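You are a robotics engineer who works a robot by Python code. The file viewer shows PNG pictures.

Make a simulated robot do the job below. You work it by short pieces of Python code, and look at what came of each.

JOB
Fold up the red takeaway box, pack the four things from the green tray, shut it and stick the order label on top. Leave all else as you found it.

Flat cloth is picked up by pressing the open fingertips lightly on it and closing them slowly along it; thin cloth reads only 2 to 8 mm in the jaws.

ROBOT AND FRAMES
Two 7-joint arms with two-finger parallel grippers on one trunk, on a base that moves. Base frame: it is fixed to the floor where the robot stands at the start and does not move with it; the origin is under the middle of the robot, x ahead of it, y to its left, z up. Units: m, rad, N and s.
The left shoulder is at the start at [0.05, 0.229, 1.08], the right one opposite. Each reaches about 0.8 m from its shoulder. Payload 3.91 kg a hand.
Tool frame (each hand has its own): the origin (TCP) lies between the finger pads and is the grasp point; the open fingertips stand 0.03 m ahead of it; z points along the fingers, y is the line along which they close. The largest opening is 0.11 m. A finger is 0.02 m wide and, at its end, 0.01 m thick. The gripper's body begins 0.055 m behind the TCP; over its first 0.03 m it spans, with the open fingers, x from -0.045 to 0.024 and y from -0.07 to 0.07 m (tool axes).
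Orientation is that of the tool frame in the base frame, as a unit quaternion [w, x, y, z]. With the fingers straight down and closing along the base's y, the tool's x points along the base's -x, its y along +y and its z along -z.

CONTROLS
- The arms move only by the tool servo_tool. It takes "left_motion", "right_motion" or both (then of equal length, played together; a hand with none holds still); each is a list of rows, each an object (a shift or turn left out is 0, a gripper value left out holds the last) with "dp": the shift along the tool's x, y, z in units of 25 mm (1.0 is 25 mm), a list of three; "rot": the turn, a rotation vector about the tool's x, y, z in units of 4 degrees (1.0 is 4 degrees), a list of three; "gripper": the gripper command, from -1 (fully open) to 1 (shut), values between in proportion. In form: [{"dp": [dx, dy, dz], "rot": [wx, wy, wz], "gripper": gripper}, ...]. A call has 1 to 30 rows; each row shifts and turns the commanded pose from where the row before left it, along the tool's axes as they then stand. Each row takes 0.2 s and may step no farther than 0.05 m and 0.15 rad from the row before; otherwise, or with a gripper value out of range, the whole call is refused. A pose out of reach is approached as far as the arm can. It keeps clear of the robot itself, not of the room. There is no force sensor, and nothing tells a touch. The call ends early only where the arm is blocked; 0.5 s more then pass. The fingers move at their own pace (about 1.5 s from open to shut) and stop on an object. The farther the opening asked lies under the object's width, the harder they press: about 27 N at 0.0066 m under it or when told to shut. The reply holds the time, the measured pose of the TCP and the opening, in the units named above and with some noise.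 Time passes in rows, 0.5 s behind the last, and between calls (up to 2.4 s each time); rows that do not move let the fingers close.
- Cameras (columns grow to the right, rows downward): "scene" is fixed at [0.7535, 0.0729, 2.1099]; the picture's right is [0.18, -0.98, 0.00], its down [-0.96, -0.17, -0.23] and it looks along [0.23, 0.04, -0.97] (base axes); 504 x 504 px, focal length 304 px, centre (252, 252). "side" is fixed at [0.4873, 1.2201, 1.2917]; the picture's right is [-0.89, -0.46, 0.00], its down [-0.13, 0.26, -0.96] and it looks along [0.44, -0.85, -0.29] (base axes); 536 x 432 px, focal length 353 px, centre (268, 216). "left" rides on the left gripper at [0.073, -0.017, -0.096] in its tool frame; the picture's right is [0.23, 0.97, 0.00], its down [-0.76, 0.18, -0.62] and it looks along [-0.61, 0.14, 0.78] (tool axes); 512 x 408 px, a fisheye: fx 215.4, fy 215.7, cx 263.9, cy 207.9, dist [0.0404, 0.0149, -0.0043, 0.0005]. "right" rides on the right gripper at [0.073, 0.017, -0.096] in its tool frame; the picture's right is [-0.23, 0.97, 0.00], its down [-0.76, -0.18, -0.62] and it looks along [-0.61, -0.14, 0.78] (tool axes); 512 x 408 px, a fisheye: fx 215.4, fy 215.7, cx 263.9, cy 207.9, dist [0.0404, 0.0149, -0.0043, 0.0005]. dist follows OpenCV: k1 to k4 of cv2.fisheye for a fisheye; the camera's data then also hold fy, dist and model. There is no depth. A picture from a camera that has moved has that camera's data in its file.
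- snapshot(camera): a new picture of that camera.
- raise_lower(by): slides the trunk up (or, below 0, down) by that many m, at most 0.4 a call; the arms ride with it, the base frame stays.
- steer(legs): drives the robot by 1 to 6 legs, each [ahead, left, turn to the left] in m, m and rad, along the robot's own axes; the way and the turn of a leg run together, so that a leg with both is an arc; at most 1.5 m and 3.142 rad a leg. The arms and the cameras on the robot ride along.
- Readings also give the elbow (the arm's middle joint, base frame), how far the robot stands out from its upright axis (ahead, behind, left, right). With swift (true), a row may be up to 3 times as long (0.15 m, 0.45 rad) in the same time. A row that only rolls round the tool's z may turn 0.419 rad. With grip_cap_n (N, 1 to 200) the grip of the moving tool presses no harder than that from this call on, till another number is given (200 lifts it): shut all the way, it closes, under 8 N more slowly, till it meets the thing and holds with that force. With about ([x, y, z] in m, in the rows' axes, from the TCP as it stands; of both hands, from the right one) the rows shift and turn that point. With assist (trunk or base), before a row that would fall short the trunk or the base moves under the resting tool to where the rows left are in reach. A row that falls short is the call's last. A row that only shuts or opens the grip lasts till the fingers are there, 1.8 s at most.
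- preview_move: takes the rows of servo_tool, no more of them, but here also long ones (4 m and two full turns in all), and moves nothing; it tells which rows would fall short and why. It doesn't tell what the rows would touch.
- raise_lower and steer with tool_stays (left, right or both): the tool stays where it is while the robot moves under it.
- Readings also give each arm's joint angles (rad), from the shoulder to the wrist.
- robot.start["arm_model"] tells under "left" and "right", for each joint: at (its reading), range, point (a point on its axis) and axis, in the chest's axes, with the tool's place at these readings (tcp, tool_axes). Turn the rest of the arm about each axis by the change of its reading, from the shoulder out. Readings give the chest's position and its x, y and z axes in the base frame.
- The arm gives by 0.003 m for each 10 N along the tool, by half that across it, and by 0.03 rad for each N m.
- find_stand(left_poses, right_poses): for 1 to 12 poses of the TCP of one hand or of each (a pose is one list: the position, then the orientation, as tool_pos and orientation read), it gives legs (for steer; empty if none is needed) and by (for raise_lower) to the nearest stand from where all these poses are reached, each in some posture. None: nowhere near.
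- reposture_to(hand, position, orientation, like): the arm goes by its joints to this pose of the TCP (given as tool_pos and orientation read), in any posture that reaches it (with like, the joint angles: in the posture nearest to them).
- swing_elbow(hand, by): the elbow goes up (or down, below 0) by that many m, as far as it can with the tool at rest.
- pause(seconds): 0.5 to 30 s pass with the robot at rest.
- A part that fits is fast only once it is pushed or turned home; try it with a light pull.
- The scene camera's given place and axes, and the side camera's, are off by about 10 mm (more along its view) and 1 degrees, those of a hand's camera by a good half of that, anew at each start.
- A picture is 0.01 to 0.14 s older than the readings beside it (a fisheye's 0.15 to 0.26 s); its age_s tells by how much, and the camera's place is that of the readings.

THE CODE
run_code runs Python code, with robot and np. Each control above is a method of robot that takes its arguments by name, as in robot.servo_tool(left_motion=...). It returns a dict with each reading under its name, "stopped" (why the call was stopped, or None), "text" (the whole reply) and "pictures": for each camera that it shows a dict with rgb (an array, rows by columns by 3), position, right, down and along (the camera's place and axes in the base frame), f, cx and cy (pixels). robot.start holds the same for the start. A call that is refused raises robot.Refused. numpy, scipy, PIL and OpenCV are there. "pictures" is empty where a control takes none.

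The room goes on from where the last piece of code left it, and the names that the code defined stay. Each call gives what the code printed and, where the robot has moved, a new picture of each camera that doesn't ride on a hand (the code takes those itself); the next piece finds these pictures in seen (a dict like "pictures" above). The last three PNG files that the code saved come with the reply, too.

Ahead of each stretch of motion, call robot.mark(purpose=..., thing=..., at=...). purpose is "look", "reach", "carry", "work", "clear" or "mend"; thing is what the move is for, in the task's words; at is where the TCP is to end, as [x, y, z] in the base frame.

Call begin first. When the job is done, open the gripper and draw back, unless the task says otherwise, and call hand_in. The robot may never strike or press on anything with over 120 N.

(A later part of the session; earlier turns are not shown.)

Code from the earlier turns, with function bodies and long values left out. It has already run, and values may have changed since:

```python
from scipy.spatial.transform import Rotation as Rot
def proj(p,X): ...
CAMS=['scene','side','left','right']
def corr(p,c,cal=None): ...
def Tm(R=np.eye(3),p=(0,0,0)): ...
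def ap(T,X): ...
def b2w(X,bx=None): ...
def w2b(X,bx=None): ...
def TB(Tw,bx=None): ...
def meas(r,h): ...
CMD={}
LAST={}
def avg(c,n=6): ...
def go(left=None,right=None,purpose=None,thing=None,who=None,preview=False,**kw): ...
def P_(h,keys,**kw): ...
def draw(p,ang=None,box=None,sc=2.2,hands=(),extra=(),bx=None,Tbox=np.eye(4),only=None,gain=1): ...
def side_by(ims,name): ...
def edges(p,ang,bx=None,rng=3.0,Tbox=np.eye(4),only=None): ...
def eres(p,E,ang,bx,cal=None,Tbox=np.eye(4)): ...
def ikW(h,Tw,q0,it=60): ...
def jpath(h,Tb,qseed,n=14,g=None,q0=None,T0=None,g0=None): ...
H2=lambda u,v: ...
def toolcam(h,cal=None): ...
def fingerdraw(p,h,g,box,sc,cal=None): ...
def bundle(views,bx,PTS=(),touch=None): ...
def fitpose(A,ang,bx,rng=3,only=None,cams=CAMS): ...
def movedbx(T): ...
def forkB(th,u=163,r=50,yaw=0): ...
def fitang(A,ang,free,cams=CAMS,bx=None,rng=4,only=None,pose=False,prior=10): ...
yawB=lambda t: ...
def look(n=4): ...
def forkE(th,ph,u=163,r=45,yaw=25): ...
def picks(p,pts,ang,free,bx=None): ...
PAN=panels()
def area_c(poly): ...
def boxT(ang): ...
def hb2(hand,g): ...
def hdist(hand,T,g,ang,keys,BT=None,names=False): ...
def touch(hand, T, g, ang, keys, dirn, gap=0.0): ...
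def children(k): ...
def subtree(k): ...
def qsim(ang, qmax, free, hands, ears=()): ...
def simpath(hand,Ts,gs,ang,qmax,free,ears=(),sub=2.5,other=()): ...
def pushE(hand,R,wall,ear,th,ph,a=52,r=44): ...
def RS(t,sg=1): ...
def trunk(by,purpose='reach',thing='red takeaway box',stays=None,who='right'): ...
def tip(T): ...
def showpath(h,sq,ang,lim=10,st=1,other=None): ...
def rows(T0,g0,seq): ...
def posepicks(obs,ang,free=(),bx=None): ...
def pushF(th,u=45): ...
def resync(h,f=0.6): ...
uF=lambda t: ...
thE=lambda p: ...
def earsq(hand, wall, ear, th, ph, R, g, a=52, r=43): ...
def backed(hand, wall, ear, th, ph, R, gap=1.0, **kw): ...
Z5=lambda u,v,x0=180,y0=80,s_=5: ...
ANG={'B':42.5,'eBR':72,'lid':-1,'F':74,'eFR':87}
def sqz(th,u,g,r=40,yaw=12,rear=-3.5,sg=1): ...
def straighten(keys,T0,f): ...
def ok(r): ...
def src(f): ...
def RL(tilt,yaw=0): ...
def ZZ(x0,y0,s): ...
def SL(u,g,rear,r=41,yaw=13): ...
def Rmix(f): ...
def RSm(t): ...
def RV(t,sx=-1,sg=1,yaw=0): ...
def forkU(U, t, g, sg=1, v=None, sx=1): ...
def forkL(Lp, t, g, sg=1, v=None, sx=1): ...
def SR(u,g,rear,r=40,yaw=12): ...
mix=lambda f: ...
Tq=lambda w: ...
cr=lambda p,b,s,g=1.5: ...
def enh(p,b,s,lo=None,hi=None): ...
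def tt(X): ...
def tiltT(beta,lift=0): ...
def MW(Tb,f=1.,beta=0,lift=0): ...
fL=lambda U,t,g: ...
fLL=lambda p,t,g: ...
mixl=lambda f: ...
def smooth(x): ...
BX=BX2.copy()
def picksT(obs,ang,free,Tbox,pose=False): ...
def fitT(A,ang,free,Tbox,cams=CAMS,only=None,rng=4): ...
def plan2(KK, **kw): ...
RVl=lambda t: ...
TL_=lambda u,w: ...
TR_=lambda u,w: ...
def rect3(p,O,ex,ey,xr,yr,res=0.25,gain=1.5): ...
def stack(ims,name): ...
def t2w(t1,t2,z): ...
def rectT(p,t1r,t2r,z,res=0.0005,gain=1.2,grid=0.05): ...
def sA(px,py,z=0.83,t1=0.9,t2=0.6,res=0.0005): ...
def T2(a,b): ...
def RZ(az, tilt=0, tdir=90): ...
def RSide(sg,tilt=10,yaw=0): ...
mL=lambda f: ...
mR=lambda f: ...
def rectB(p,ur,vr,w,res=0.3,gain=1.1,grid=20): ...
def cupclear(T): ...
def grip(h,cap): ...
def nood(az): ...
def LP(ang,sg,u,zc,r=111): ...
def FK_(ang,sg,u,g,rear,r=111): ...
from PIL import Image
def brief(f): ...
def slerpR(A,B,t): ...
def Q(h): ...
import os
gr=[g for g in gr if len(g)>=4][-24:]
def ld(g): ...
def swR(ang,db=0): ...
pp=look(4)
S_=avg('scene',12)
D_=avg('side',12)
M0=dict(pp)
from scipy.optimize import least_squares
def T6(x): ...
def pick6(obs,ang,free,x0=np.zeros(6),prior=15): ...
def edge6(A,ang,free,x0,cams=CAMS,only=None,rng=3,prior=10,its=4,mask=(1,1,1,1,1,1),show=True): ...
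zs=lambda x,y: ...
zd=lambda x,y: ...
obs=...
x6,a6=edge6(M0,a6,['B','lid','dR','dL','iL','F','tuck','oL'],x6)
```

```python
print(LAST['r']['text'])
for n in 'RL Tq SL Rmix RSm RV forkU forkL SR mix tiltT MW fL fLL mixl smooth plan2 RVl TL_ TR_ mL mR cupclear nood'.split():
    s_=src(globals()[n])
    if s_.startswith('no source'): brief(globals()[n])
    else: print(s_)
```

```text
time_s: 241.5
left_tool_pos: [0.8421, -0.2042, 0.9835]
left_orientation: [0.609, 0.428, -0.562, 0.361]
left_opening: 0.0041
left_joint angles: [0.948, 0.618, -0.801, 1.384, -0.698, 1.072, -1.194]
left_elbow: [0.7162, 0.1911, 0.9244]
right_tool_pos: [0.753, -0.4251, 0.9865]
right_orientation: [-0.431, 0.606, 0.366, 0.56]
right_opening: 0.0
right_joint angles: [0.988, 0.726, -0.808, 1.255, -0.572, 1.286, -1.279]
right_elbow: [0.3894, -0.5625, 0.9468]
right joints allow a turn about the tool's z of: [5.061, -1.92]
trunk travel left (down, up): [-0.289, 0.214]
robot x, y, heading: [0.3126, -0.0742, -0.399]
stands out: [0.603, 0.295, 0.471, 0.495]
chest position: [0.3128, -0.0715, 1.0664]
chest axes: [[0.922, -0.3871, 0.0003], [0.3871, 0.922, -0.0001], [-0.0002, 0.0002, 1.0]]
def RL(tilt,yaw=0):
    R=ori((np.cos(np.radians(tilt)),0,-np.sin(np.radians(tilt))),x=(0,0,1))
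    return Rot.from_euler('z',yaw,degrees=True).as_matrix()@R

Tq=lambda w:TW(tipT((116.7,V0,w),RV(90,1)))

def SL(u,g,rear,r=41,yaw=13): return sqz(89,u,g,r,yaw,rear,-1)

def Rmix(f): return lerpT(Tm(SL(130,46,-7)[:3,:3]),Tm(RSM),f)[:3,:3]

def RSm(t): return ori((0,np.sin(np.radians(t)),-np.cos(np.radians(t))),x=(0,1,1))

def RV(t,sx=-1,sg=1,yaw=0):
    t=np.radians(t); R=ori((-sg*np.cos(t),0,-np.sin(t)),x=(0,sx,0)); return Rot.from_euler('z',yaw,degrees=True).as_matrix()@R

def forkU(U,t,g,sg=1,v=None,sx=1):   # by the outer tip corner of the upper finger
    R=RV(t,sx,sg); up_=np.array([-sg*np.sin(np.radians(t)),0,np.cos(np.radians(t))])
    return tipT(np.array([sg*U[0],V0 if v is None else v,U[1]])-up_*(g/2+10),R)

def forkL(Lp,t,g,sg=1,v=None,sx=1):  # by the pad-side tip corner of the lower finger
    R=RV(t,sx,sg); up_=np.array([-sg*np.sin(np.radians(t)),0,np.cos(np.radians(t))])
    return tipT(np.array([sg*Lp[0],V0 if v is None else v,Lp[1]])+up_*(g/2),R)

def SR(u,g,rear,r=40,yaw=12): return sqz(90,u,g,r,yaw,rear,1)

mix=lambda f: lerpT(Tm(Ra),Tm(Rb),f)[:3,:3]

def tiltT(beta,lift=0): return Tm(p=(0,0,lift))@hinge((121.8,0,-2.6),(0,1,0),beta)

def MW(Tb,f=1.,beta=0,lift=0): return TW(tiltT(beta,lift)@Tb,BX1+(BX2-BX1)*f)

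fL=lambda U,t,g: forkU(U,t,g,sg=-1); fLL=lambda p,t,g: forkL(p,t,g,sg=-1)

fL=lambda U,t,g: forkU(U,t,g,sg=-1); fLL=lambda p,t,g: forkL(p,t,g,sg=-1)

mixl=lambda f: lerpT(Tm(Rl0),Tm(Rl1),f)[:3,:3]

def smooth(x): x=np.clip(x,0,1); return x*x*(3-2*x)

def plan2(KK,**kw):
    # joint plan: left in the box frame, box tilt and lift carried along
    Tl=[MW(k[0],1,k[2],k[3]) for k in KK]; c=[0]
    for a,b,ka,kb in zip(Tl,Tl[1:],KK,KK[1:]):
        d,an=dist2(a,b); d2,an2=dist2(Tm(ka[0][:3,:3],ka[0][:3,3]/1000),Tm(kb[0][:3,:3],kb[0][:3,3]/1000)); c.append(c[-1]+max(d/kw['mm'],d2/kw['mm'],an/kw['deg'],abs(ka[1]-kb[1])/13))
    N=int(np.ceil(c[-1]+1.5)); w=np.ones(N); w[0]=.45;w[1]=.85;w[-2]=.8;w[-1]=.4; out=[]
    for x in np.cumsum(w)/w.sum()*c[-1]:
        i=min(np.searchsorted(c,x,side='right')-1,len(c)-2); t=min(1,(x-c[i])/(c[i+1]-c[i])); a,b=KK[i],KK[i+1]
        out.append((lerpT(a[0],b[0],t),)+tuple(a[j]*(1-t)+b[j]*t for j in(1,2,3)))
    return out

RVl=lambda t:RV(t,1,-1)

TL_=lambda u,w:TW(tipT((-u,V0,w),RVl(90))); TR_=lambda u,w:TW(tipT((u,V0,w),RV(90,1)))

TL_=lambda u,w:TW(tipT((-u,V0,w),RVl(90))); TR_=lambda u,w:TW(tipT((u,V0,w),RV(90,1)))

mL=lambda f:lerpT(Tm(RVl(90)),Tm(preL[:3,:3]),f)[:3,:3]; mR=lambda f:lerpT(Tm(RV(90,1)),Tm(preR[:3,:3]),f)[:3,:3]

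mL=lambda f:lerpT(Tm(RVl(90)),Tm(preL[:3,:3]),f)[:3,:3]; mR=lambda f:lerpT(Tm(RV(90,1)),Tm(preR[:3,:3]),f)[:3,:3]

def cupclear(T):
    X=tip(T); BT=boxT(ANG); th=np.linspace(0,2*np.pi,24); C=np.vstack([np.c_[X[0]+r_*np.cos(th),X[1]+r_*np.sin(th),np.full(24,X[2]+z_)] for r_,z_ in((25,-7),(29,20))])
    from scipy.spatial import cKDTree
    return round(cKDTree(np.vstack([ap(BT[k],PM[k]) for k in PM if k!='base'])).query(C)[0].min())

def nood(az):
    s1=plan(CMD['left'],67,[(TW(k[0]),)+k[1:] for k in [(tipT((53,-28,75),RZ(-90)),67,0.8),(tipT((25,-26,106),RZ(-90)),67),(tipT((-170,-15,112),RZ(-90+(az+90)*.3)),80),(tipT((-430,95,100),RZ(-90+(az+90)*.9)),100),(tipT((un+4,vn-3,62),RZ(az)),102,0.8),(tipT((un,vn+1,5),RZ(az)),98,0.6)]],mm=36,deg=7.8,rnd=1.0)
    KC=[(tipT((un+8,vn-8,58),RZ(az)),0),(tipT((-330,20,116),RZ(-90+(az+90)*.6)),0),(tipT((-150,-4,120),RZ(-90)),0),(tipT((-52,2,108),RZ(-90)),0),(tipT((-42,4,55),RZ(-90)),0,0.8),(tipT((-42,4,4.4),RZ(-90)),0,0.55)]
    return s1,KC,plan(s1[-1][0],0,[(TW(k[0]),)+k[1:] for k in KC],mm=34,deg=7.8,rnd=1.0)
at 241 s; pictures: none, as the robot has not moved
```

```python
def desc(T,world=False):
    Tb=TB(T) if world else T
    z=Tb[:3,2]; return '%s z%s x%s'%(np.round(tip(Tb),1),np.round(z,2),np.round(Tb[:3,0],1))
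for n in ['RK','KT','RK2','RKL','KK','KL1']:
    print(n)
    for k in globals()[n]:
        try: print('  ',desc(k[0],np.abs(k[0][:3,3]).max()<2),k[1:])
        except Exception as e: print('  ',k)
for n in ['sU','sV','sL2','sL3','sR3','pl_','pr_']:
    v=globals()[n]; print(n,len(v))
    for k in v[::max(1,len(v)//10)]+[v[-1]]:
        try: print('  ',desc(k[0],np.abs(k[0][:3,3]).max()<2),np.round(k[1:],1))
        except Exception as e: print('  ',k)
```

```text
RK
   [106.  -30.   82.6] z[-0.87  0.   -0.5 ] x[0. 1. 0.] (66,)
   [ 97.6 -30.   76.7] z[-0.71  0.   -0.71] x[0. 1. 0.] (70,)
   [ 92.9 -30.   63. ] z[-0.5   0.   -0.87] x[0. 1. 0.] (68,)
   [ 94.7 -30.   47. ] z[-0.31  0.   -0.95] x[0. 1. 0.] (58,)
   [102.5 -30.   32.8] z[-0.14  0.   -0.99] x[0. 1. 0.] (40,)
   [111.3 -30.   25.4] z[-0.03  0.   -1.  ] x[0. 1. 0.] (22,)
   [117.3 -30.   24. ] z[-0.  0. -1.] x[0. 1. 0.] (10,)
KT
   [288.   5.  35.] z[-1.   -0.03 -0.05] x[-0.1  0.9  0.4] (20,)
   [297. -22. -22.] z[-1.   -0.   -0.01] x[-0.  1.  0.] (20,)
   [272. -30. -36.] z[-1.  0.  0.] x[0. 1. 0.] (20,)
   [251. -30. -29.] z[-1.  0.  0.] x[0. 1. 0.] (20, 0.8)
RK2
   [ 97.6 -30.   76.7] z[-0.71  0.   -0.71] x[0. 1. 0.] (70,)
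   [ 92.9 -30.   63. ] z[-0.5   0.   -0.87] x[0. 1. 0.] (68,)
   [ 94.7 -30.   47. ] z[-0.31  0.   -0.95] x[0. 1. 0.] (58,)
   [102.5 -30.   32.8] z[-0.14  0.   -0.99] x[0. 1. 0.] (40,)
   [111.3 -30.   25.4] z[-0.03  0.   -1.  ] x[0. 1. 0.] (22,)
   [117. -30.  24.] z[-0.  0. -1.] x[0. 1. 0.] (9, 0.6)
RKL
   [-92.9 -30.   63. ] z[ 0.5   0.   -0.87] x[0. 1. 0.] (68,)
   [-94.4 -30.   47. ] z[ 0.31  0.   -0.95] x[0. 1. 0.] (58,)
   [-100.2  -30.    30.1] z[ 0.14  0.   -0.99] x[0. 1. 0.] (44,)
   [-106.5  -30.    15.3] z[ 0.02  0.   -1.  ] x[0. 1. 0.] (31,)
KK
   [-285.8  -30.   -39.8] z[ 0.99  0.   -0.14] x[0. 1. 0.] (20, 15, 2)
   [-268.8  -30.   -40.8] z[ 0.99  0.   -0.14] x[0. 1. 0.] (20, 15, 2)
   [-253.8  -30.   -32.8] z[ 0.99  0.   -0.14] x[0. 1. 0.] (20, 15, 2)
   [-249.8  -30.     7.3] z[ 0.99  0.   -0.14] x[0. 1. 0.] (34, 14.5, 2)
   [-235.7  -30.    32.3] z[ 0.99  0.   -0.14] x[0. 1. 0.] (48, 13.5, 2)
   [-213.3  -30.    52.4] z[ 0.99  0.   -0.14] x[0. 1. 0.] (56, 12.5, 2)
   [-189.4  -30.    65.9] z[ 0.99  0.   -0.14] x[0. 1. 0.] (57, 11, 2)
   [-151.   -30.    68.7] z[ 0.99  0.   -0.14] x[0. 1. 0.] (58, 9.5, 2)
   [-132.   -30.    76.7] z[ 0.99  0.   -0.14] x[0. 1. 0.] (58, 8, 2)
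   [-117.8  -30.    81.2] z[ 0.97  0.   -0.22] x[0. 1. 0.] (60, 6, 1.5)
   [-107.   -30.    82.6] z[ 0.87  0.   -0.5 ] x[0. 1. 0.] (66, 2.5, 0.7)
   [-98.6 -30.   76.7] z[ 0.71  0.   -0.71] x[0. 1. 0.] (70, 0, 0.3)
KL1
   [ -63.1 -125.1   62. ] z[ 0.02  0.48 -0.87] x[0.  0.9 0.5] (26, 0.8)
   [ -81.3 -128.2  112. ] z[ 0.13  0.44 -0.89] x[0.  0.9 0.4] (24,)
   [-233.3  -63.8  150. ] z[ 0.67  0.18 -0.72] x[-0.1  1.   0.2] (20,)
   [-303.6  -25.4  135. ] z[ 0.88  0.03 -0.47] x[-0.  1.  0.] (20,)
   [-307.1  -15.2   85. ] z[ 0.92  0.   -0.39] x[ 0.  1. -0.] (20,)
   [-281.5  -30.    69. ] z[ 0.92 -0.   -0.39] x[0. 1. 0.] (20,)
sU 14
   [ 157.  -157.8   81.5] z[-0.84  0.04 -0.54] x[ 0.  1. -0.] [66.7]
   [ 154.1 -157.6   79.5] z[-0.79  0.04 -0.61] x[ 0.  1. -0.] [68.]
   [ 151.  -157.5   77.2] z[-0.73  0.04 -0.69] x[ 0.  1. -0.] [69.6]
   [ 148.7 -157.4   72.7] z[-0.65  0.03 -0.76] x[ 0.  1. -0.] [69.4]
   [ 146.9 -157.3   67.4] z[-0.57  0.03 -0.82] x[ 0.  1. -0.] [68.7]
   [ 145.8 -157.2   61.6] z[-0.49  0.02 -0.87] x[ 0.  1. -0.] [67.3]
   [ 146.4 -157.2   54. ] z[-0.4   0.02 -0.92] x[ 0.  1. -0.] [62.5]
   [ 148.  -157.3   46.2] z[-0.3   0.01 -0.95] x[ 0.  1. -0.] [57.2]
   [ 152.1 -157.5   38. ] z[-0.2   0.01 -0.98] x[ 0.  1. -0.] [46.7]
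   [ 157.9 -157.8   30.5] z[-0.11  0.01 -0.99] x[ 0.  1. -0.] [34.4]
   [ 164.4 -158.1   25.5] z[-0.03  0.   -1.  ] x[ 0.  1. -0.] [20.2]
   [ 167.9 -158.3   24.4] z[-0.01  0.   -1.  ] x[ 0.  1. -0.] [12.7]
   [ 169.6 -158.4   24. ] z[ 0.  0. -1.] x[ 0.  1. -0.] [9.]
   [ 169.6 -158.4   24. ] z[ 0.  0. -1.] x[ 0.  1. -0.] [0.]
   [ 169.6 -158.4   24. ] z[ 0.  0. -1.] x[ 0.  1. -0.] [0.]
sV 8
   [ 164.6 -158.1   31. ] z[-0.03  0.   -1.  ] x[ 0.  1. -0.] [26.]
   [ 164.7 -158.1   28.3] z[-0.03  0.   -1.  ] x[0. 1. 0.] [28.5]
   [ 163.3 -158.1   20.2] z[-0.01  0.   -1.  ] x[0. 1. 0.] [28.5]
   [ 163.1 -158.    13. ] z[-0.  0. -1.] x[0. 1. 0.] [28.5]
   [ 165.6 -158.2   13. ] z[-0.  0. -1.] x[0. 1. 0.] [14.]
   [ 168.6 -158.3   13.5] z[-0.  0. -1.] x[0. 1. 0.] [0.]
   [ 169.1 -158.3   14. ] z[-0.  0. -1.] x[0. 1. 0.] [0.]
   [ 169.1 -158.3   14. ] z[-0.  0. -1.] x[0. 1. 0.] [0.]
   [ 169.1 -158.3   14. ] z[-0.  0. -1.] x[0. 1. 0.] [0.]
sL2 13
   [-97.4 -30.   74.4] z[ 0.67  0.   -0.74] x[0. 1. 0.] [69.8]
   [-95.5 -30.   69.6] z[ 0.61 -0.   -0.8 ] x[0. 1. 0.] [69.3]
   [-93.5 -30.   64.1] z[ 0.52  0.   -0.85] x[0. 1. 0.] [68.6]
   [-93.4 -30.   56.8] z[ 0.43 -0.   -0.9 ] x[0. 1. 0.] [66.2]
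   [-94.3 -30.   48.9] z[ 0.33  0.   -0.94] x[0. 1. 0.] [61.8]
   [-96.9 -30.   39.5] z[ 0.24 -0.   -0.97] x[0. 1. 0.] [55.6]
   [-100.6  -30.    29.2] z[ 0.14 -0.   -0.99] x[0. 1. 0.] [47.7]
   [-104.5  -30.    20. ] z[ 0.06 -0.   -1.  ] x[ 0.  1. -0.] [39.3]
   [-106.5  -30.    15.3] z[ 0.02  0.   -1.  ] x[-0.  1. -0.] [33.1]
   [-109.   -30.    14.5] z[ 0.  0. -1.] x[0. 1. 0.] [24.]
   [-113.5  -30.    14.5] z[ 0.  0. -1.] x[0. 1. 0.] [12.]
   [-116.  -30.   15.] z[ 0.  0. -1.] x[0. 1. 0.] [0.]
   [-116.  -30.   15.] z[ 0.  0. -1.] x[0. 1. 0.] [0.]
   [-116.  -30.   15.] z[ 0.  0. -1.] x[0. 1. 0.] [0.]
sL3 21
   [ -63.1 -104.5   19.7] z[ 0.02  0.48 -0.87] x[0.  0.9 0.5] [0.]
   [ -63.1 -104.5   19.7] z[ 0.02  0.48 -0.87] x[0.  0.9 0.5] [15.]
   [ -63.2 -117.6   46.9] z[ 0.02  0.48 -0.87] x[0.  0.9 0.5] [22.]
   [ -75.7 -126.8   94.8] z[ 0.1   0.46 -0.89] x[0.  0.9 0.5] [24.7]
   [-113.5 -114.3  119.2] z[ 0.26  0.39 -0.88] x[-0.   0.9  0.4] [23.1]
   [-160.7  -94.3  130.5] z[ 0.43  0.31 -0.85] x[-0.   0.9  0.3] [21.9]
   [-208.2  -74.3  143. ] z[ 0.59  0.22 -0.77] x[-0.1  1.   0.2] [20.7]
   [-254.4  -52.2  145.1] z[ 0.74  0.13 -0.66] x[-0.1  1.   0.1] [20.]
   [-296.1  -28.7  132.2] z[ 0.87  0.05 -0.5 ] x[-0.   1.   0.1] [20.]
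   [-301.7  -19.4   88.9] z[ 0.92  0.   -0.4 ] x[-0.  1.  0.] [20.]
   [-281.5  -30.    69. ] z[ 0.92  0.   -0.39] x[ 0.  1. -0.] [20.]
   [-281.5  -30.    69. ] z[ 0.92  0.   -0.39] x[ 0.  1. -0.] [20.]
sR3 21
   [ 169.3 -158.3   14.3] z[-0.  0. -1.] x[0. 1. 0.] [0.]
   [ 169.3 -158.3   14.3] z[-0.  0. -1.] x[0. 1. 0.] [0.]
   [ 169.3 -158.3   14.3] z[-0.  0. -1.] x[0. 1. 0.] [0.]
   [ 169.3 -158.3   14.3] z[-0.  0. -1.] x[0. 1. 0.] [0.]
   [ 167.8 -154.8   18.3] z[-0.  0. -1.] x[0. 1. 0.] [0.]
   [ 158.  -130.6   18.3] z[-0.  0. -1.] x[0. 1. 0.] [0.]
   [144.  -94.2  18.6] z[-0.06  0.   -1.  ] x[0. 1. 0.] [0.]
   [130.8 -57.8  18.9] z[-0.15  0.   -0.99] x[0. 1. 0.] [0.]
   [122.3 -33.6  18.7] z[-0.24  0.   -0.97] x[0. 1. 0.] [0.]
   [121.2 -30.   17.4] z[-0.26  0.   -0.97] x[0. 1. 0.] [0.]
   [121.2 -30.   17. ] z[-0.26  0.   -0.97] x[0. 1. 0.] [0.]
   [121.2 -30.   17. ] z[-0.26  0.   -0.97] x[0. 1. 0.] [0.]
pl_ 12
   (116.5, 11.5, 0)
   (116.8, 9.5, 0)
   (117, 13, 20)
   (117, 26, 20)
   (117, 50, 20)
   (117.5, 72, 20)
   (120, 83, 20)
   (125.5, 83, 20)
   (126.5, 77, 20)
   (126.5, 71.5, 20)
   (126.5, 68, 20)
   (126.5, 68, 20)
   (126.5, 68, 20)
pr_ 12
   (116.7, 14.6, 0)
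   (116.7, 14.6, 0)
   (117, 13, 20)
   (117, 26, 20)
   (117, 50, 20)
   (117.5, 72, 20)
   (120, 83, 20)
   (125.5, 83, 20)
   (126.5, 77, 20)
   (126.5, 71.5, 20)
   (126.5, 68, 20)
   (126.5, 68, 20)
   (126.5, 68, 20)
at 241 s; pictures: none, as the robot has not moved
```

```python
sqR=P_('right',[(LP(ANG,1,84,-2),0,0.25),(LP(ANG,1,120,-14),0,0.7),(LP(ANG,1,200,-20),0)],mm=28,rnd=0.4)
print(len(sqR))
r=go(right=sqR,purpose='mend',thing='red takeaway box lid',who='right')
pp=look(6)
cr(pp['scene'],(275,275,455,425),5.5,1.5).save('a.png')
cr(pp['side'],(310,145,440,255),7,1.5).save('b.png')
side_by([cr(pp['left'],(180,0,420,320),2.4,1.3),cr(pp['right'],(100,0,340,320),2.4,1.3)],'c.png')
```

```text
8
t=243.5 stopped: None chest [0.3132, -0.0692, 1.0673]
left tcpB [-125.8   95.5  181.3] err [ 1.2 -1.2  2.5] 1.0deg open 2.7 [ 0.94  0.61 -0.8   1.39 -0.7   1.06 -1.2 ]
right tcpB [231.3 114.8 179.9] err [ 1.3 -1.7  1.3] 0.2deg open 0.0 [ 1.12  0.73 -0.81  0.78 -0.54  1.69 -1.4 ]
at 243 s; pictures: scene, side, a.png, b.png, c.png
```

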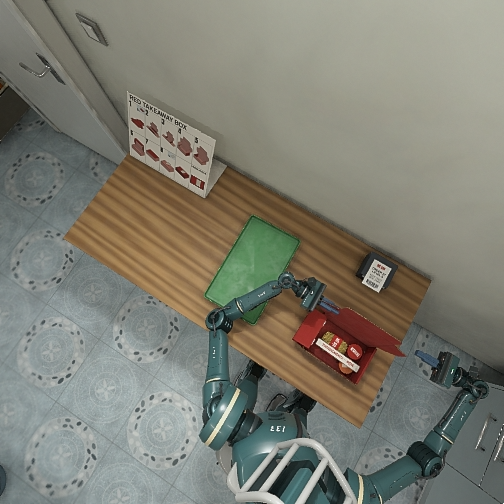

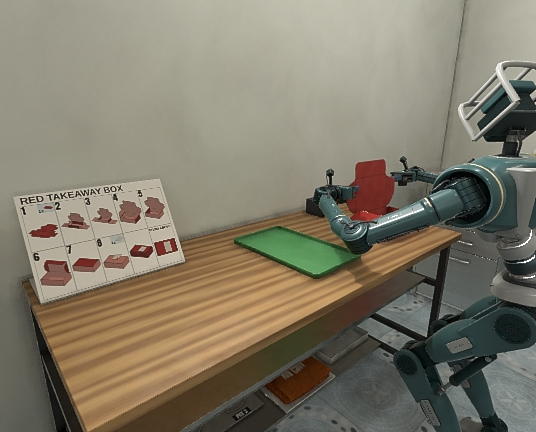

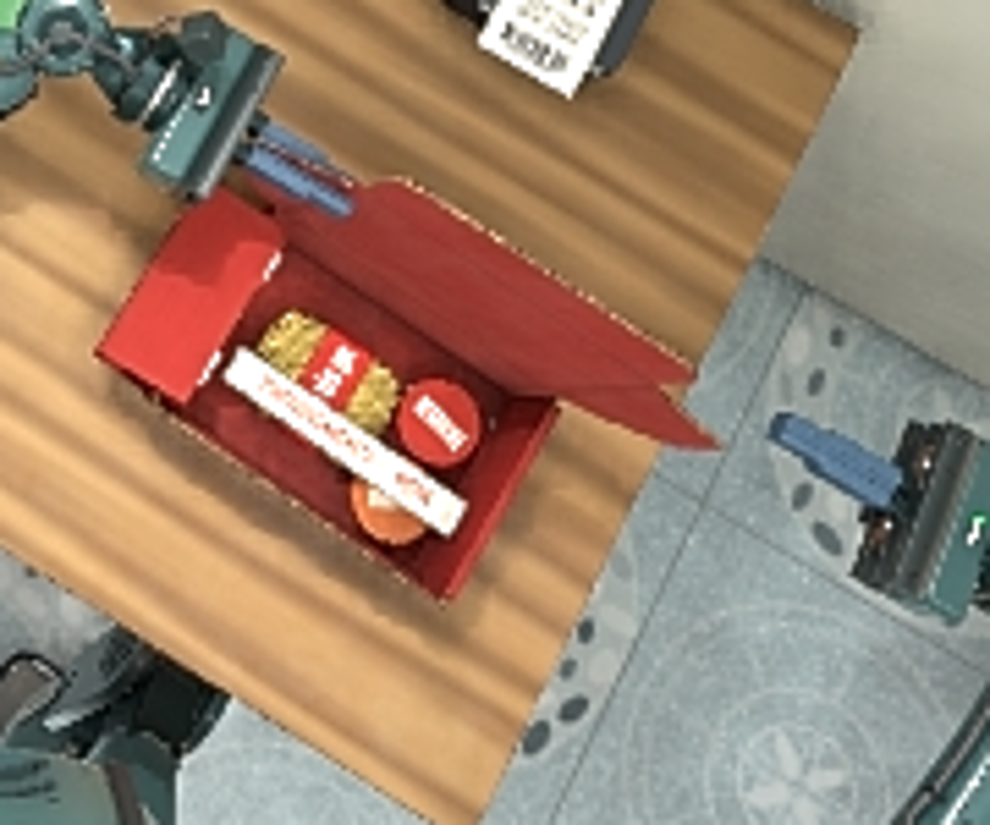

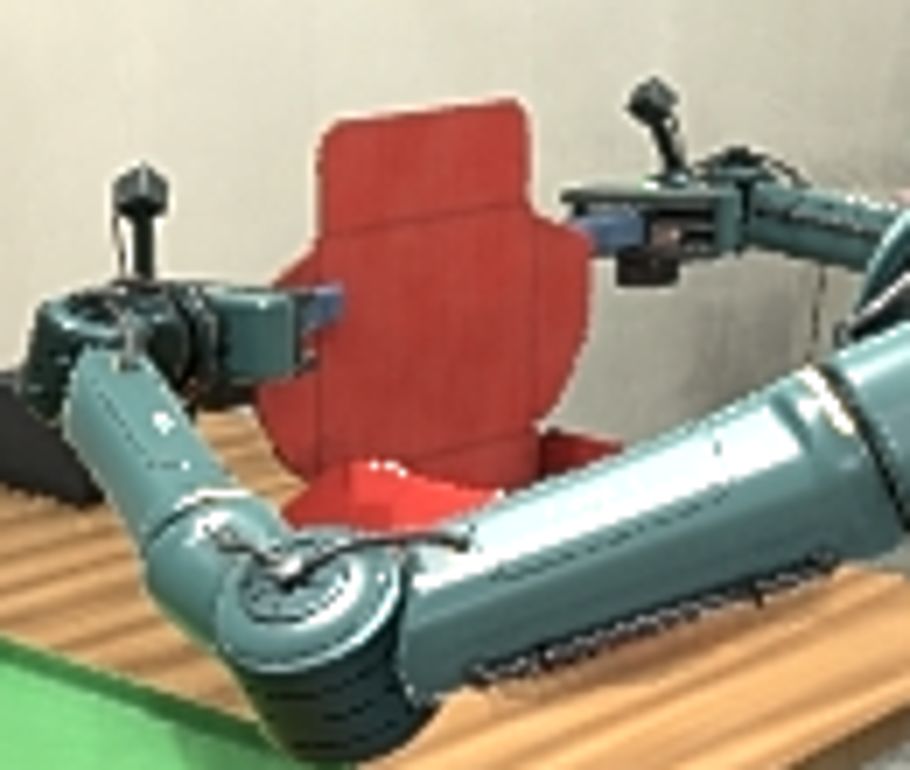

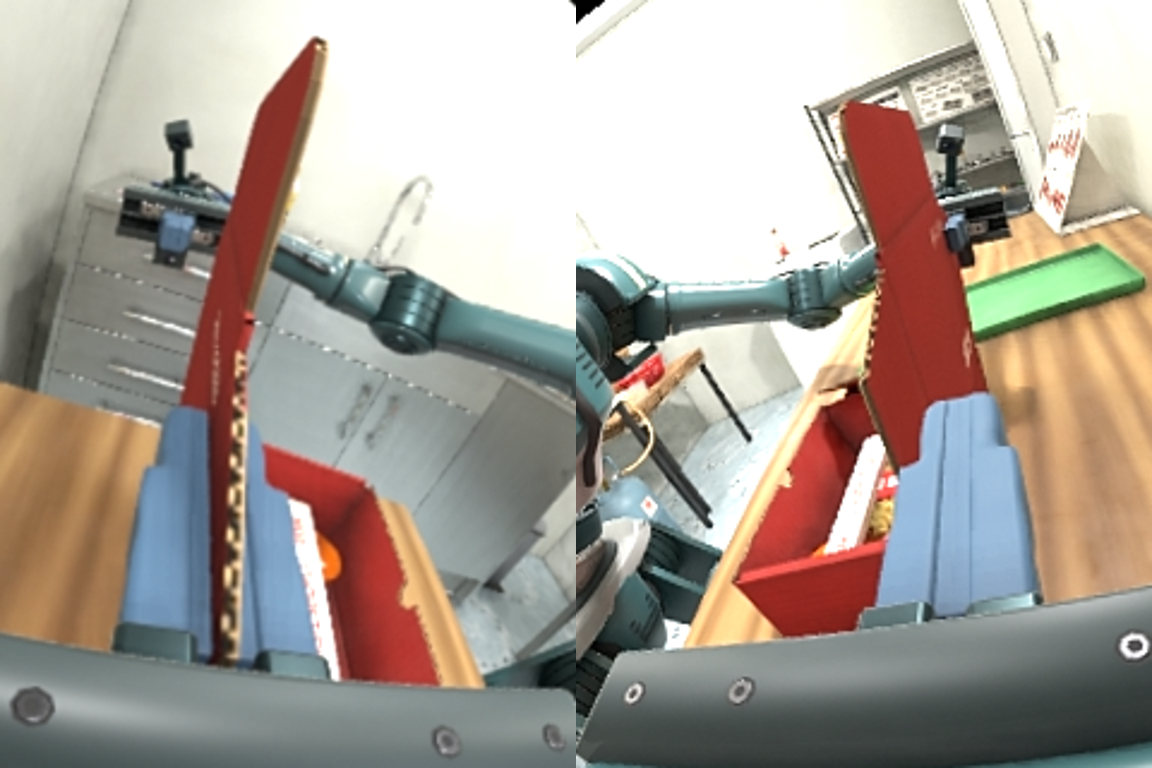

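```python
M1=pp
print(np.round(np.degrees(Rot.from_matrix(TB(meas(LAST['r'],'left'))[:3,:3]@TB(CMD['left'])[:3,:3].T).as_rotvec()),2))
zs=lambda x,y:np.array([275+x/5.5-.5,275+y/5.5-.5])
S_=M1['scene'];D_=M1['side']
obs=[(S_,'F',(118.3,-149.6),zs(443,600)),(S_,'B',(118.3,149.3),zs(558,397)),(S_,'base',(113,76),zs(510,397)),(S_,'dR',(175,269.6),zs(718,447)),(S_,'tuck',(-100,362),zs(385,183)),(S_,'tuck',(100,362),zs(693,378)),
 (D_,'lid',(-109.5,298.8),zd(318,238)),(D_,'lid',(109.5,298.8),zd(530,200)),(D_,'dR',(175,269.6),zd(588,232)),(D_,'dR',(175,215),zd(590,312)),(D_,'dL',(-175,215),zd(258,410)),
 (S_,'iL',(-272.7,-70.5),zs(190,402)),(S_,'iL',(-272.7,70.5),zs(285,235)),(S_,'sL',(-197,-74),zs(97,352)),(D_,'iL',(-272.7,70.5),zd(350,463))]
x6,a6=pick6(obs,dict(ANG,oL=58,sL=45,iL=50),['B','lid','dR','dL','iL','F','oL','sL'],prior=6)
x6,a6=edge6(M1,a6,['B','lid','dR','dL','iL','F','tuck','oL','sL'],x6,prior=5,only=['base','F','B','lid','tuck','dR','dL','oR','iL','oL','sL'])
draw(S_,a6,(275,275,455,425),5.5,Tbox=T6(x6),gain=1.4).save('a.png'); draw(D_,a6,(310,145,440,255),7,Tbox=T6(x6),gain=1.4).save('b.png')
side_by([draw(M1['left'],a6,(180,0,420,320),2.4,Tbox=T6(x6)),draw(M1['right'],a6,(100,0,340,320),2.4,Tbox=T6(x6))],'c.png')
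```

```text
[-0.1  -0.93 -0.4 ]
[-8.1 -8.7  1.6 -1.3 -1.  -2.2] {'B': 86.4, 'lid': -0.9, 'dR': -0.3, 'dL': 6.1, 'iL': 54.8, 'F': 88.1, 'oL': 51.8, 'sL': 49.3} [ 0.4  0.4 -0.   0.1 -0.1 -0.6  0.4  0.3  0.5  0.1 -1.1 -0.  -0.6  1.   0.2 -0.1  0.1 -0.  -0.3  0.3 -0.6 -0.6 -0.7  1.1  1.  -0.2 -0.2  0.4 -0.6 -0.6  0.5
 -0.2 -0.   1.   0.8  0.3 -1.   0.7]
[248, 103, 125, 163] rms 1.14 [-6.4 -7.7  1.4 -0.8  0.1 -2.6] {'B': 81.5, 'lid': 3.5, 'dR': 0.4, 'dL': 2.7, 'iL': 60.1, 'F': 89.0, 'tuck': -2.2, 'oL': 46.9, 'sL': 49.7}
at 243 s; pictures: a.png, b.png, c.png
```

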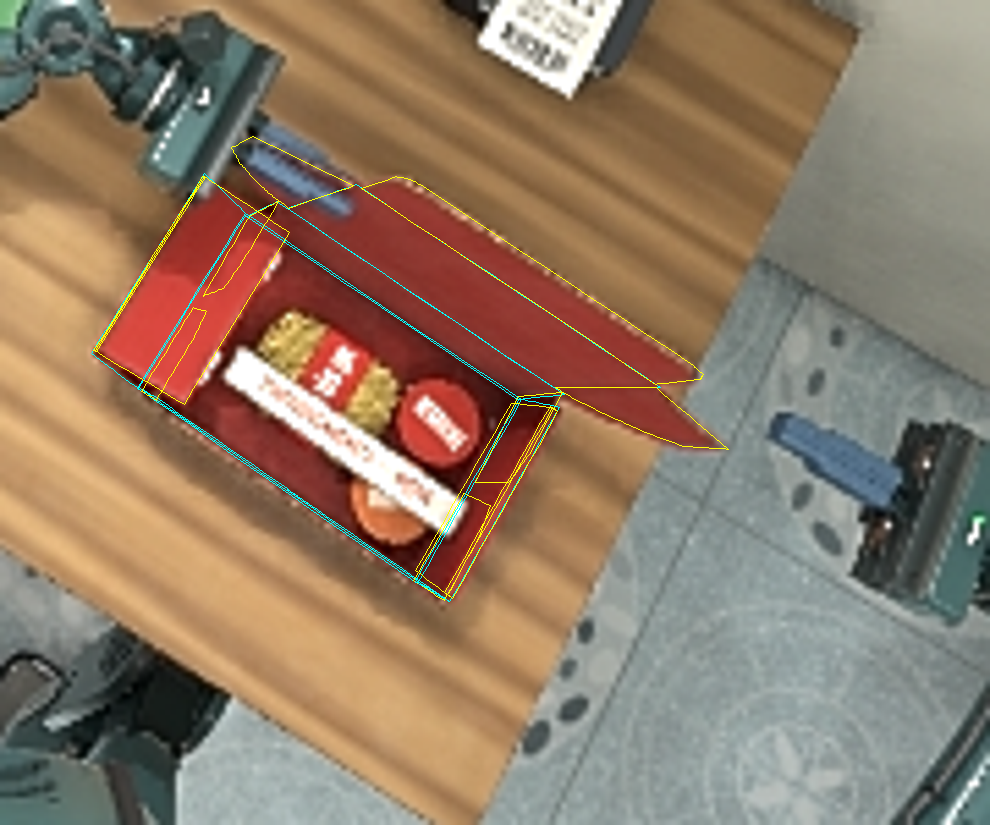

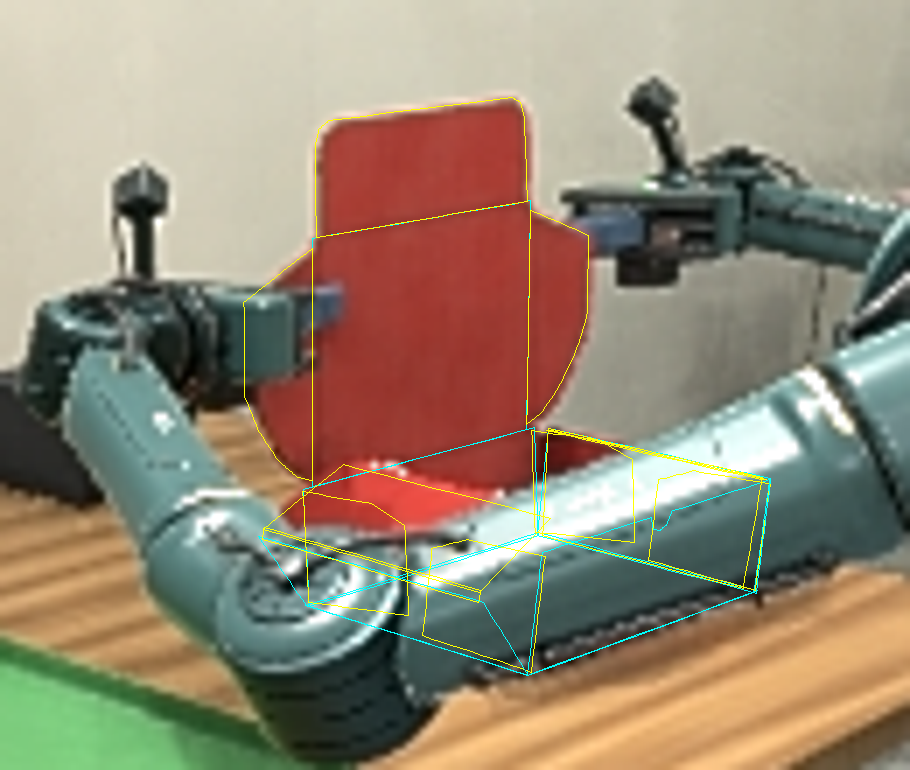

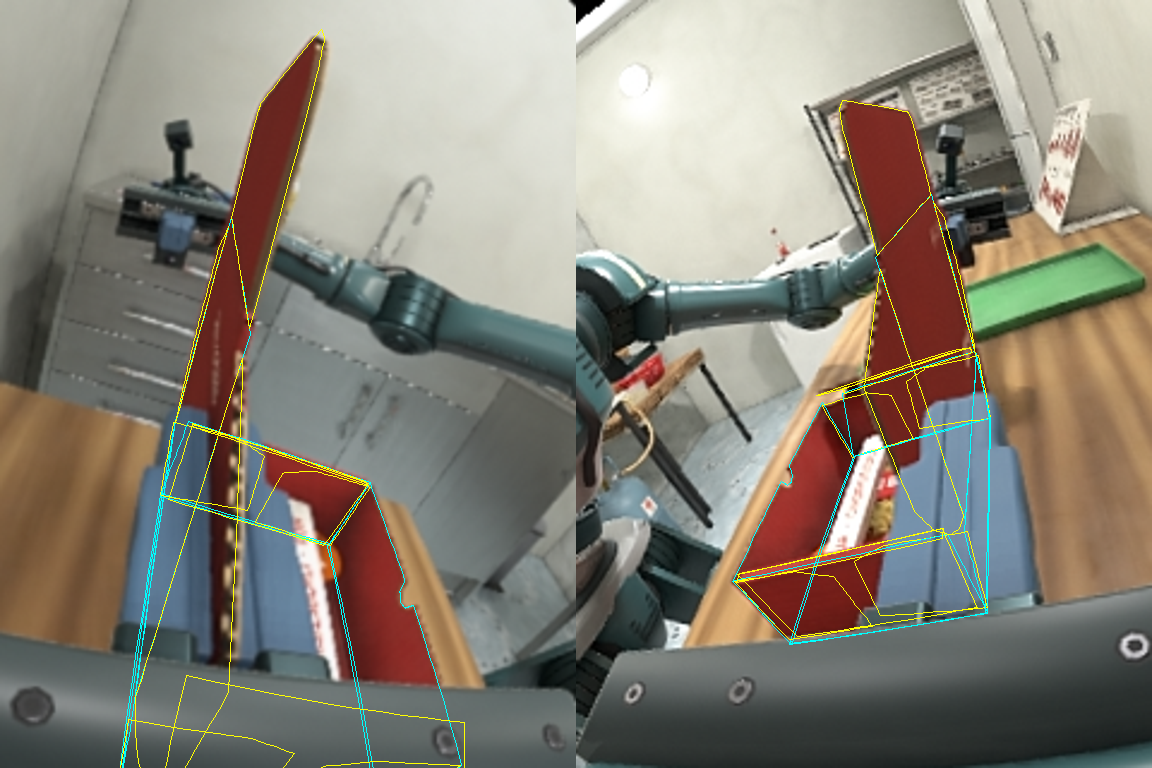

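```python
x6,a6=edge6(M1,a6,['B','lid','dR','dL','iL','F','tuck','oL','sL'],[-7,-8,0,0,0,-2.4],prior=4,mask=(1,1,0,0,0,1),only=['base','F','B','lid','tuck','dR','dL','oR','iL','oL','sL'])
BX_old=BX.copy()
def newBX(x6):
    b=BX.copy(); b[:2]=b2w(np.array([x6[0],x6[1],0.]))[:2]; b[3]=BX[3]+np.radians(x6[5]); return b
bn=newBX(x6); print(bn, np.round(w2b(b2w(np.array([100,0,0.]),bn)),1), np.round(ap(T6(x6),[100,0,0.]),1))
BX[:]=bn; ANG0=dict(ANG); ANG=dict(a6)
S_=avg('scene',14)
rectB(S_,(-190,150),(-110,120),30,res=0.35,gain=1.4).save('a.png')
Sb=ld(gr[-1]); BX[:]=BX_old; rectB(Sb,(-190,150),(-110,120),30,res=0.35,gain=1.4).save('b.png'); BX[:]=bn
```

```text
[244, 99, 140, 164] rms 1.18 [-5.5 -7.   0.   0.   0.  -2.7] {'B': 81.2, 'lid': 2.3, 'dR': 1.3, 'dL': 3.6, 'iL': 60.3, 'F': 87.1, 'tuck': 0.4, 'oL': 46.3, 'sL': 48.5}
[ 0.699  -0.2831  0.8027 -0.4246] [ 94.4 -11.7   0. ] [[ 94.4 -11.7   0. ]]
at 243 s; pictures: a.png, b.png
```

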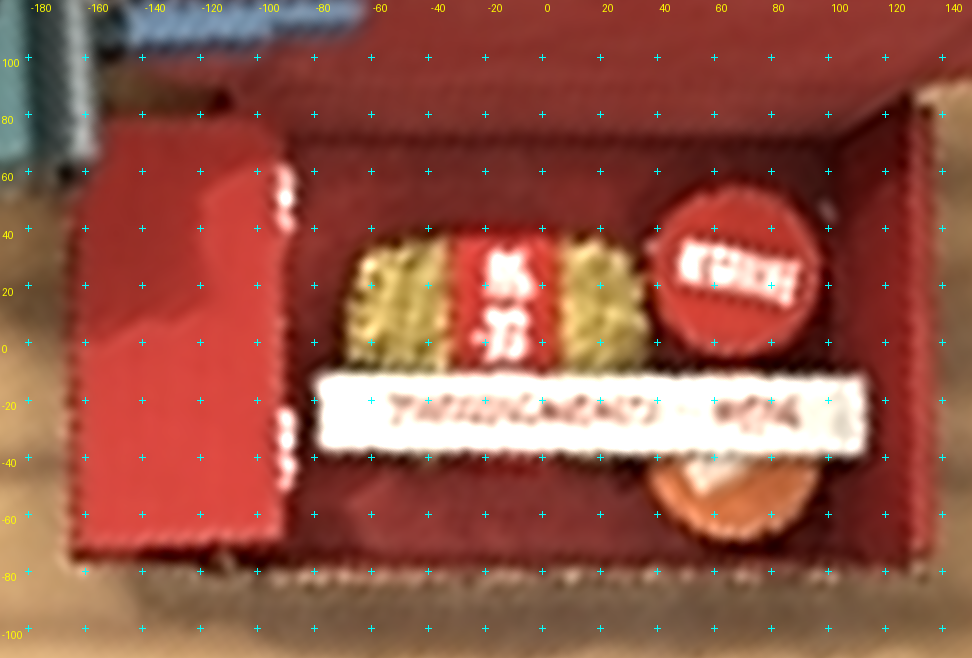

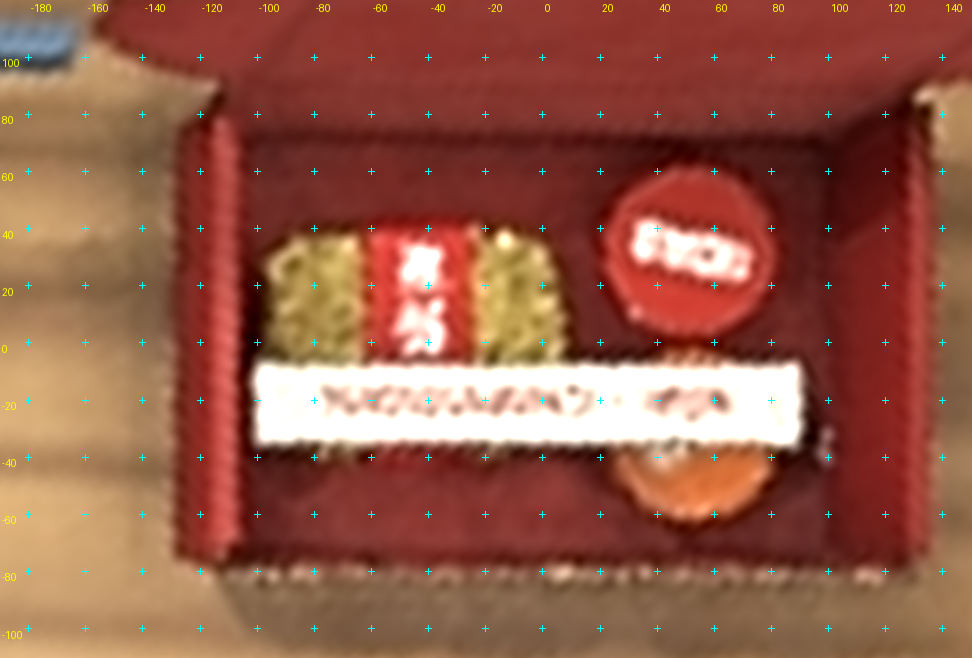

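```python
import json
print(open('pics/1545_left.json').read())
def ldp(n,c):
    j=json.load(open('pics/%03d_%s.json'%(n,c))); p={k:(np.array(v) if isinstance(v,list) else v) for k,v in j.items()}
    p['rgb']=np.array(Image.open('pics/%03d_%s.png'%(n,c)).convert('RGB'),float); p['name']=c; return p
print(pp['left'].keys())
GRP={}
for c in('left','right'):
    ns=sorted(int(f.split('_')[0]) for f in os.listdir('pics') if f.endswith('_%s.png'%c)); ns=[n for n in ns if n>1030]
    G_=[]
    for n in ns:
        j=json.load(open('pics/%03d_%s.json'%(n,c))); pos=w2b(np.array(j['position']),BX_old)
        if G_ and np.linalg.norm(pos-G_[-1][1])<1.5 and n-G_[-1][0][-1]<40: G_[-1][0].append(n)
        else: G_.append(([n],pos))
    GRP[c]=G_; print(c,[(g[0],len(g),np.round(p).astype(int).tolist()) for g,p in G_])
```

```text
{"position": [1.0813, 0.0996, 0.9365], "right": [-0.3524, -0.9358, -0.0026], "down": [-0.7309, 0.2735, 0.6252], "along": [-0.5844, 0.2222, -0.7804], "f": 215.4, "cx": 263.9, "cy": 207.9, "fy": 215.7, "dist": [0.0404, 0.0149, -0.0043, 0.0005], "model": "fisheye", "age_s": 0.24}
dict_keys(['position', 'right', 'down', 'along', 'f', 'cx', 'cy', 'fy', 'dist', 'model', 'age_s', 'rgb', 'name'])
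left [(1057, 4, [-405, 42, 103]), (1079, 4, [-200, 41, 154]), (1101, 13, [-134, 43, 140]), (1165, 8, [-145, 43, 201]), (1224, 20, [-145, 43, 201]), (1343, 6, [-275, -65, 209]), (1370, 6, [-336, 39, 211]), (1387, 3, [-334, 39, 136]), (1409, 38, [72, -40, 134]), (1458, 30, [-1, -68, 236]), (1491, 3, [-461, 29, 135]), (1497, 30, [73, -102, 134]), (1534, 14, [-502, 208, 134]), (1552, 4, [-489, 198, 171]), (1564, 6, [28, 18, 133]), (1574, 12, [-350, 51, 155]), (1598, 28, [-351, 52, 137]), (1628, 10, [-361, 53, 137]), (1641, 6, [-355, 55, 132]), (1658, 6, [148, -6, 161]), (1707, 8, [148, -6, 161]), (1741, 4, [128, -10, 239]), (1763, 12, [-310, 123, 254]), (1815, 4, [-222, 121, 252]), (1835, 4, [-227, 123, 252]), (1883, 6, [-222, 121, 251])]
right [(1031, 13, [189, -87, 139]), (1061, 4, [170, 42, 132]), (1083, 17, [134, 42, 139]), (1173, 8, [145, 42, 198]), (1244, 20, [145, 42, 198]), (1349, 6, [430, -73, 261]), (1376, 14, [369, 29, 262]), (1672, 22, [369, 29, 262]), (1767, 12, [316, 150, 247]), (1819, 4, [286, 152, 247]), (1839, 4, [203, 120, 253]), (1889, 6, [327, 141, 250])]
at 243 s; pictures: none, as the robot has not moved
```

```python
def ldg(c,n0):
    g=[g for g,p in GRP[c] if g[0]==n0][0]; P_s=[ldp(n,c) for n in g]; p=dict(P_s[-1]); p['rgb']=np.mean([q['rgb'] for q in P_s[1:]],0)
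    for k in('position','right','down','along'): p[k]=np.mean([q[k] for q in P_s],0)
    return p
BX[:]=BX_old
Lq=ldg('left',1224); Rq_=ldg('right',1244)
L2=ldg('left',1458); L3=ldg('left',1409); L4=ldg('left',1497); L5=ldg('left',1564)
side_by([rectB(Rq_,(-150,-80),(-85,85),0,res=0.25,gain=2.0),rectB(Lq,(80,150),(-85,85),0,res=0.25,gain=2.0),rectB(L2,(-150,-80),(-85,85),0,res=0.25,gain=2.0),rectB(L2,(80,150),(-85,85),0,res=0.25,gain=2.0)],'a.png')
side_by([rectB(L3,(-150,-80),(-85,85),0,res=0.25,gain=2.0),rectB(L3,(80,150),(-85,85),0,res=0.25,gain=2.0),rectB(L5,(-150,-80),(-85,85),0,res=0.25,gain=2.0),rectB(L5,(80,150),(-85,85),0,res=0.25,gain=2.0)],'b.png')
BX[:]=bn
```

```text
at 243 s; pictures: a.png, b.png
```

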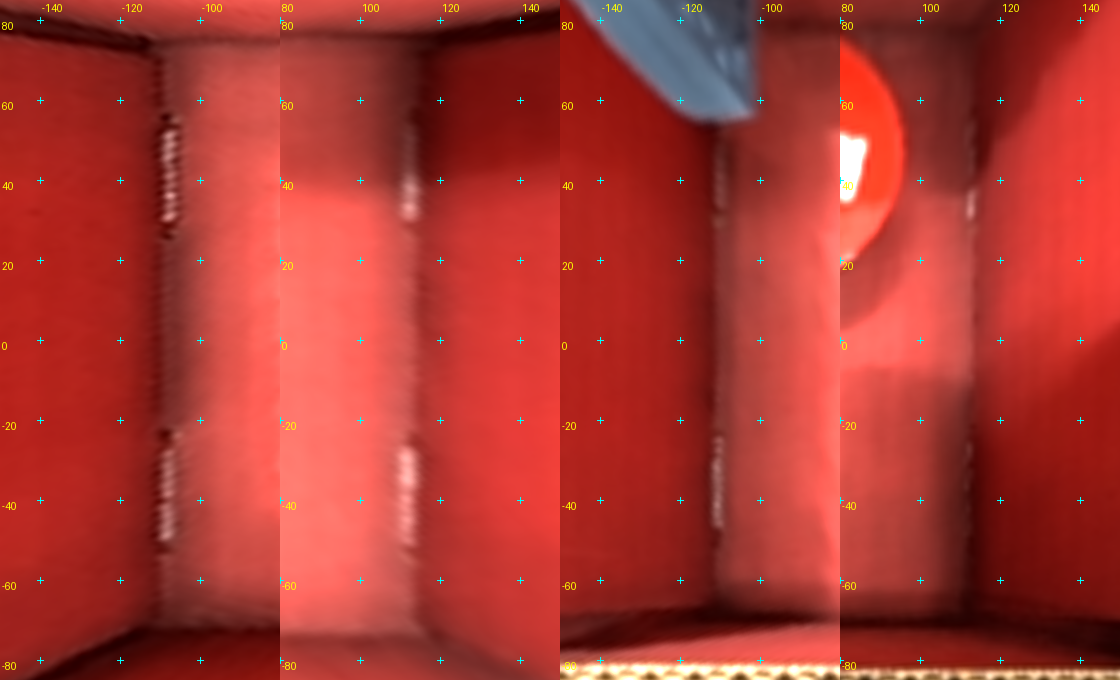

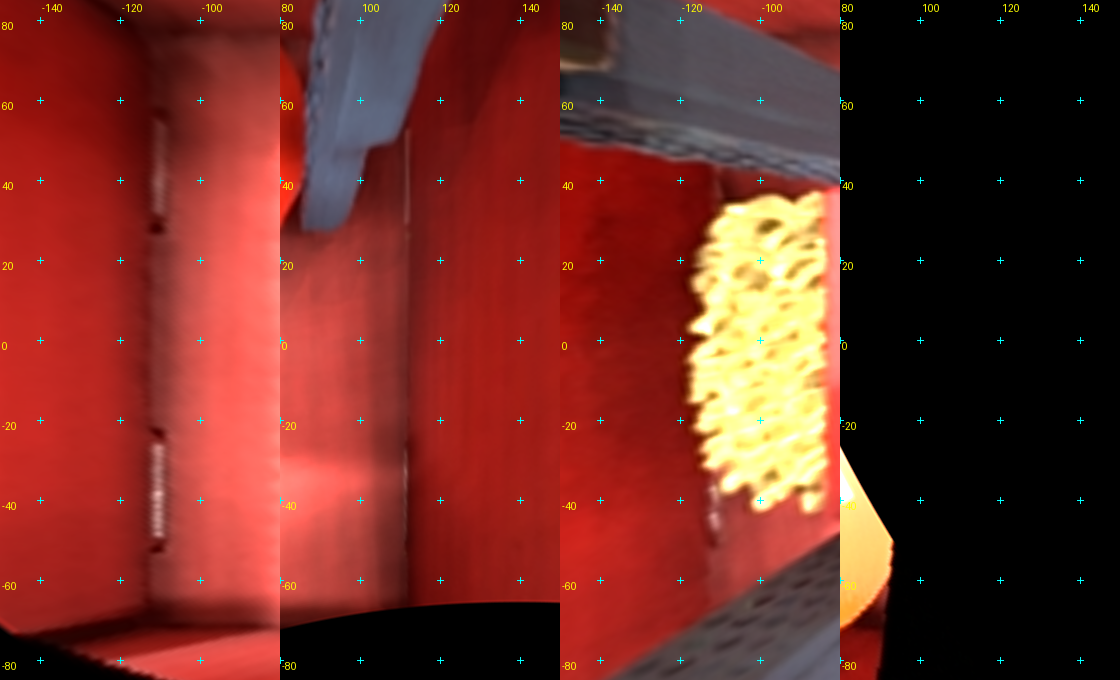

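```python
BX[:]=BX_old
Ra_=ldg('right',1061); Rb_=ldg('right',1083); La_=ldg('left',1079); Lb_=ldg('left',1101); Lc_=ldg('left',1057)
side_by([rectB(Ra_,(-140,-80),(-85,85),0,res=0.25,gain=2.0),rectB(Rb_,(-140,-80),(-85,85),0,res=0.25,gain=2.0),rectB(La_,(80,140),(-85,85),0,res=0.25,gain=2.0),rectB(Lb_,(80,140),(-85,85),0,res=0.25,gain=2.0)],'a.png')
side_by([cr(La_,(60,20,460,340),1.5,1.5),cr(Lb_,(60,20,460,340),1.5,1.5)],'b.png')
side_by([cr(Ra_,(60,20,460,340),1.5,1.5),cr(Rb_,(60,20,460,340),1.5,1.5)],'c.png')
BX[:]=bn
```

```text
at 243 s; pictures: a.png, b.png, c.png
```

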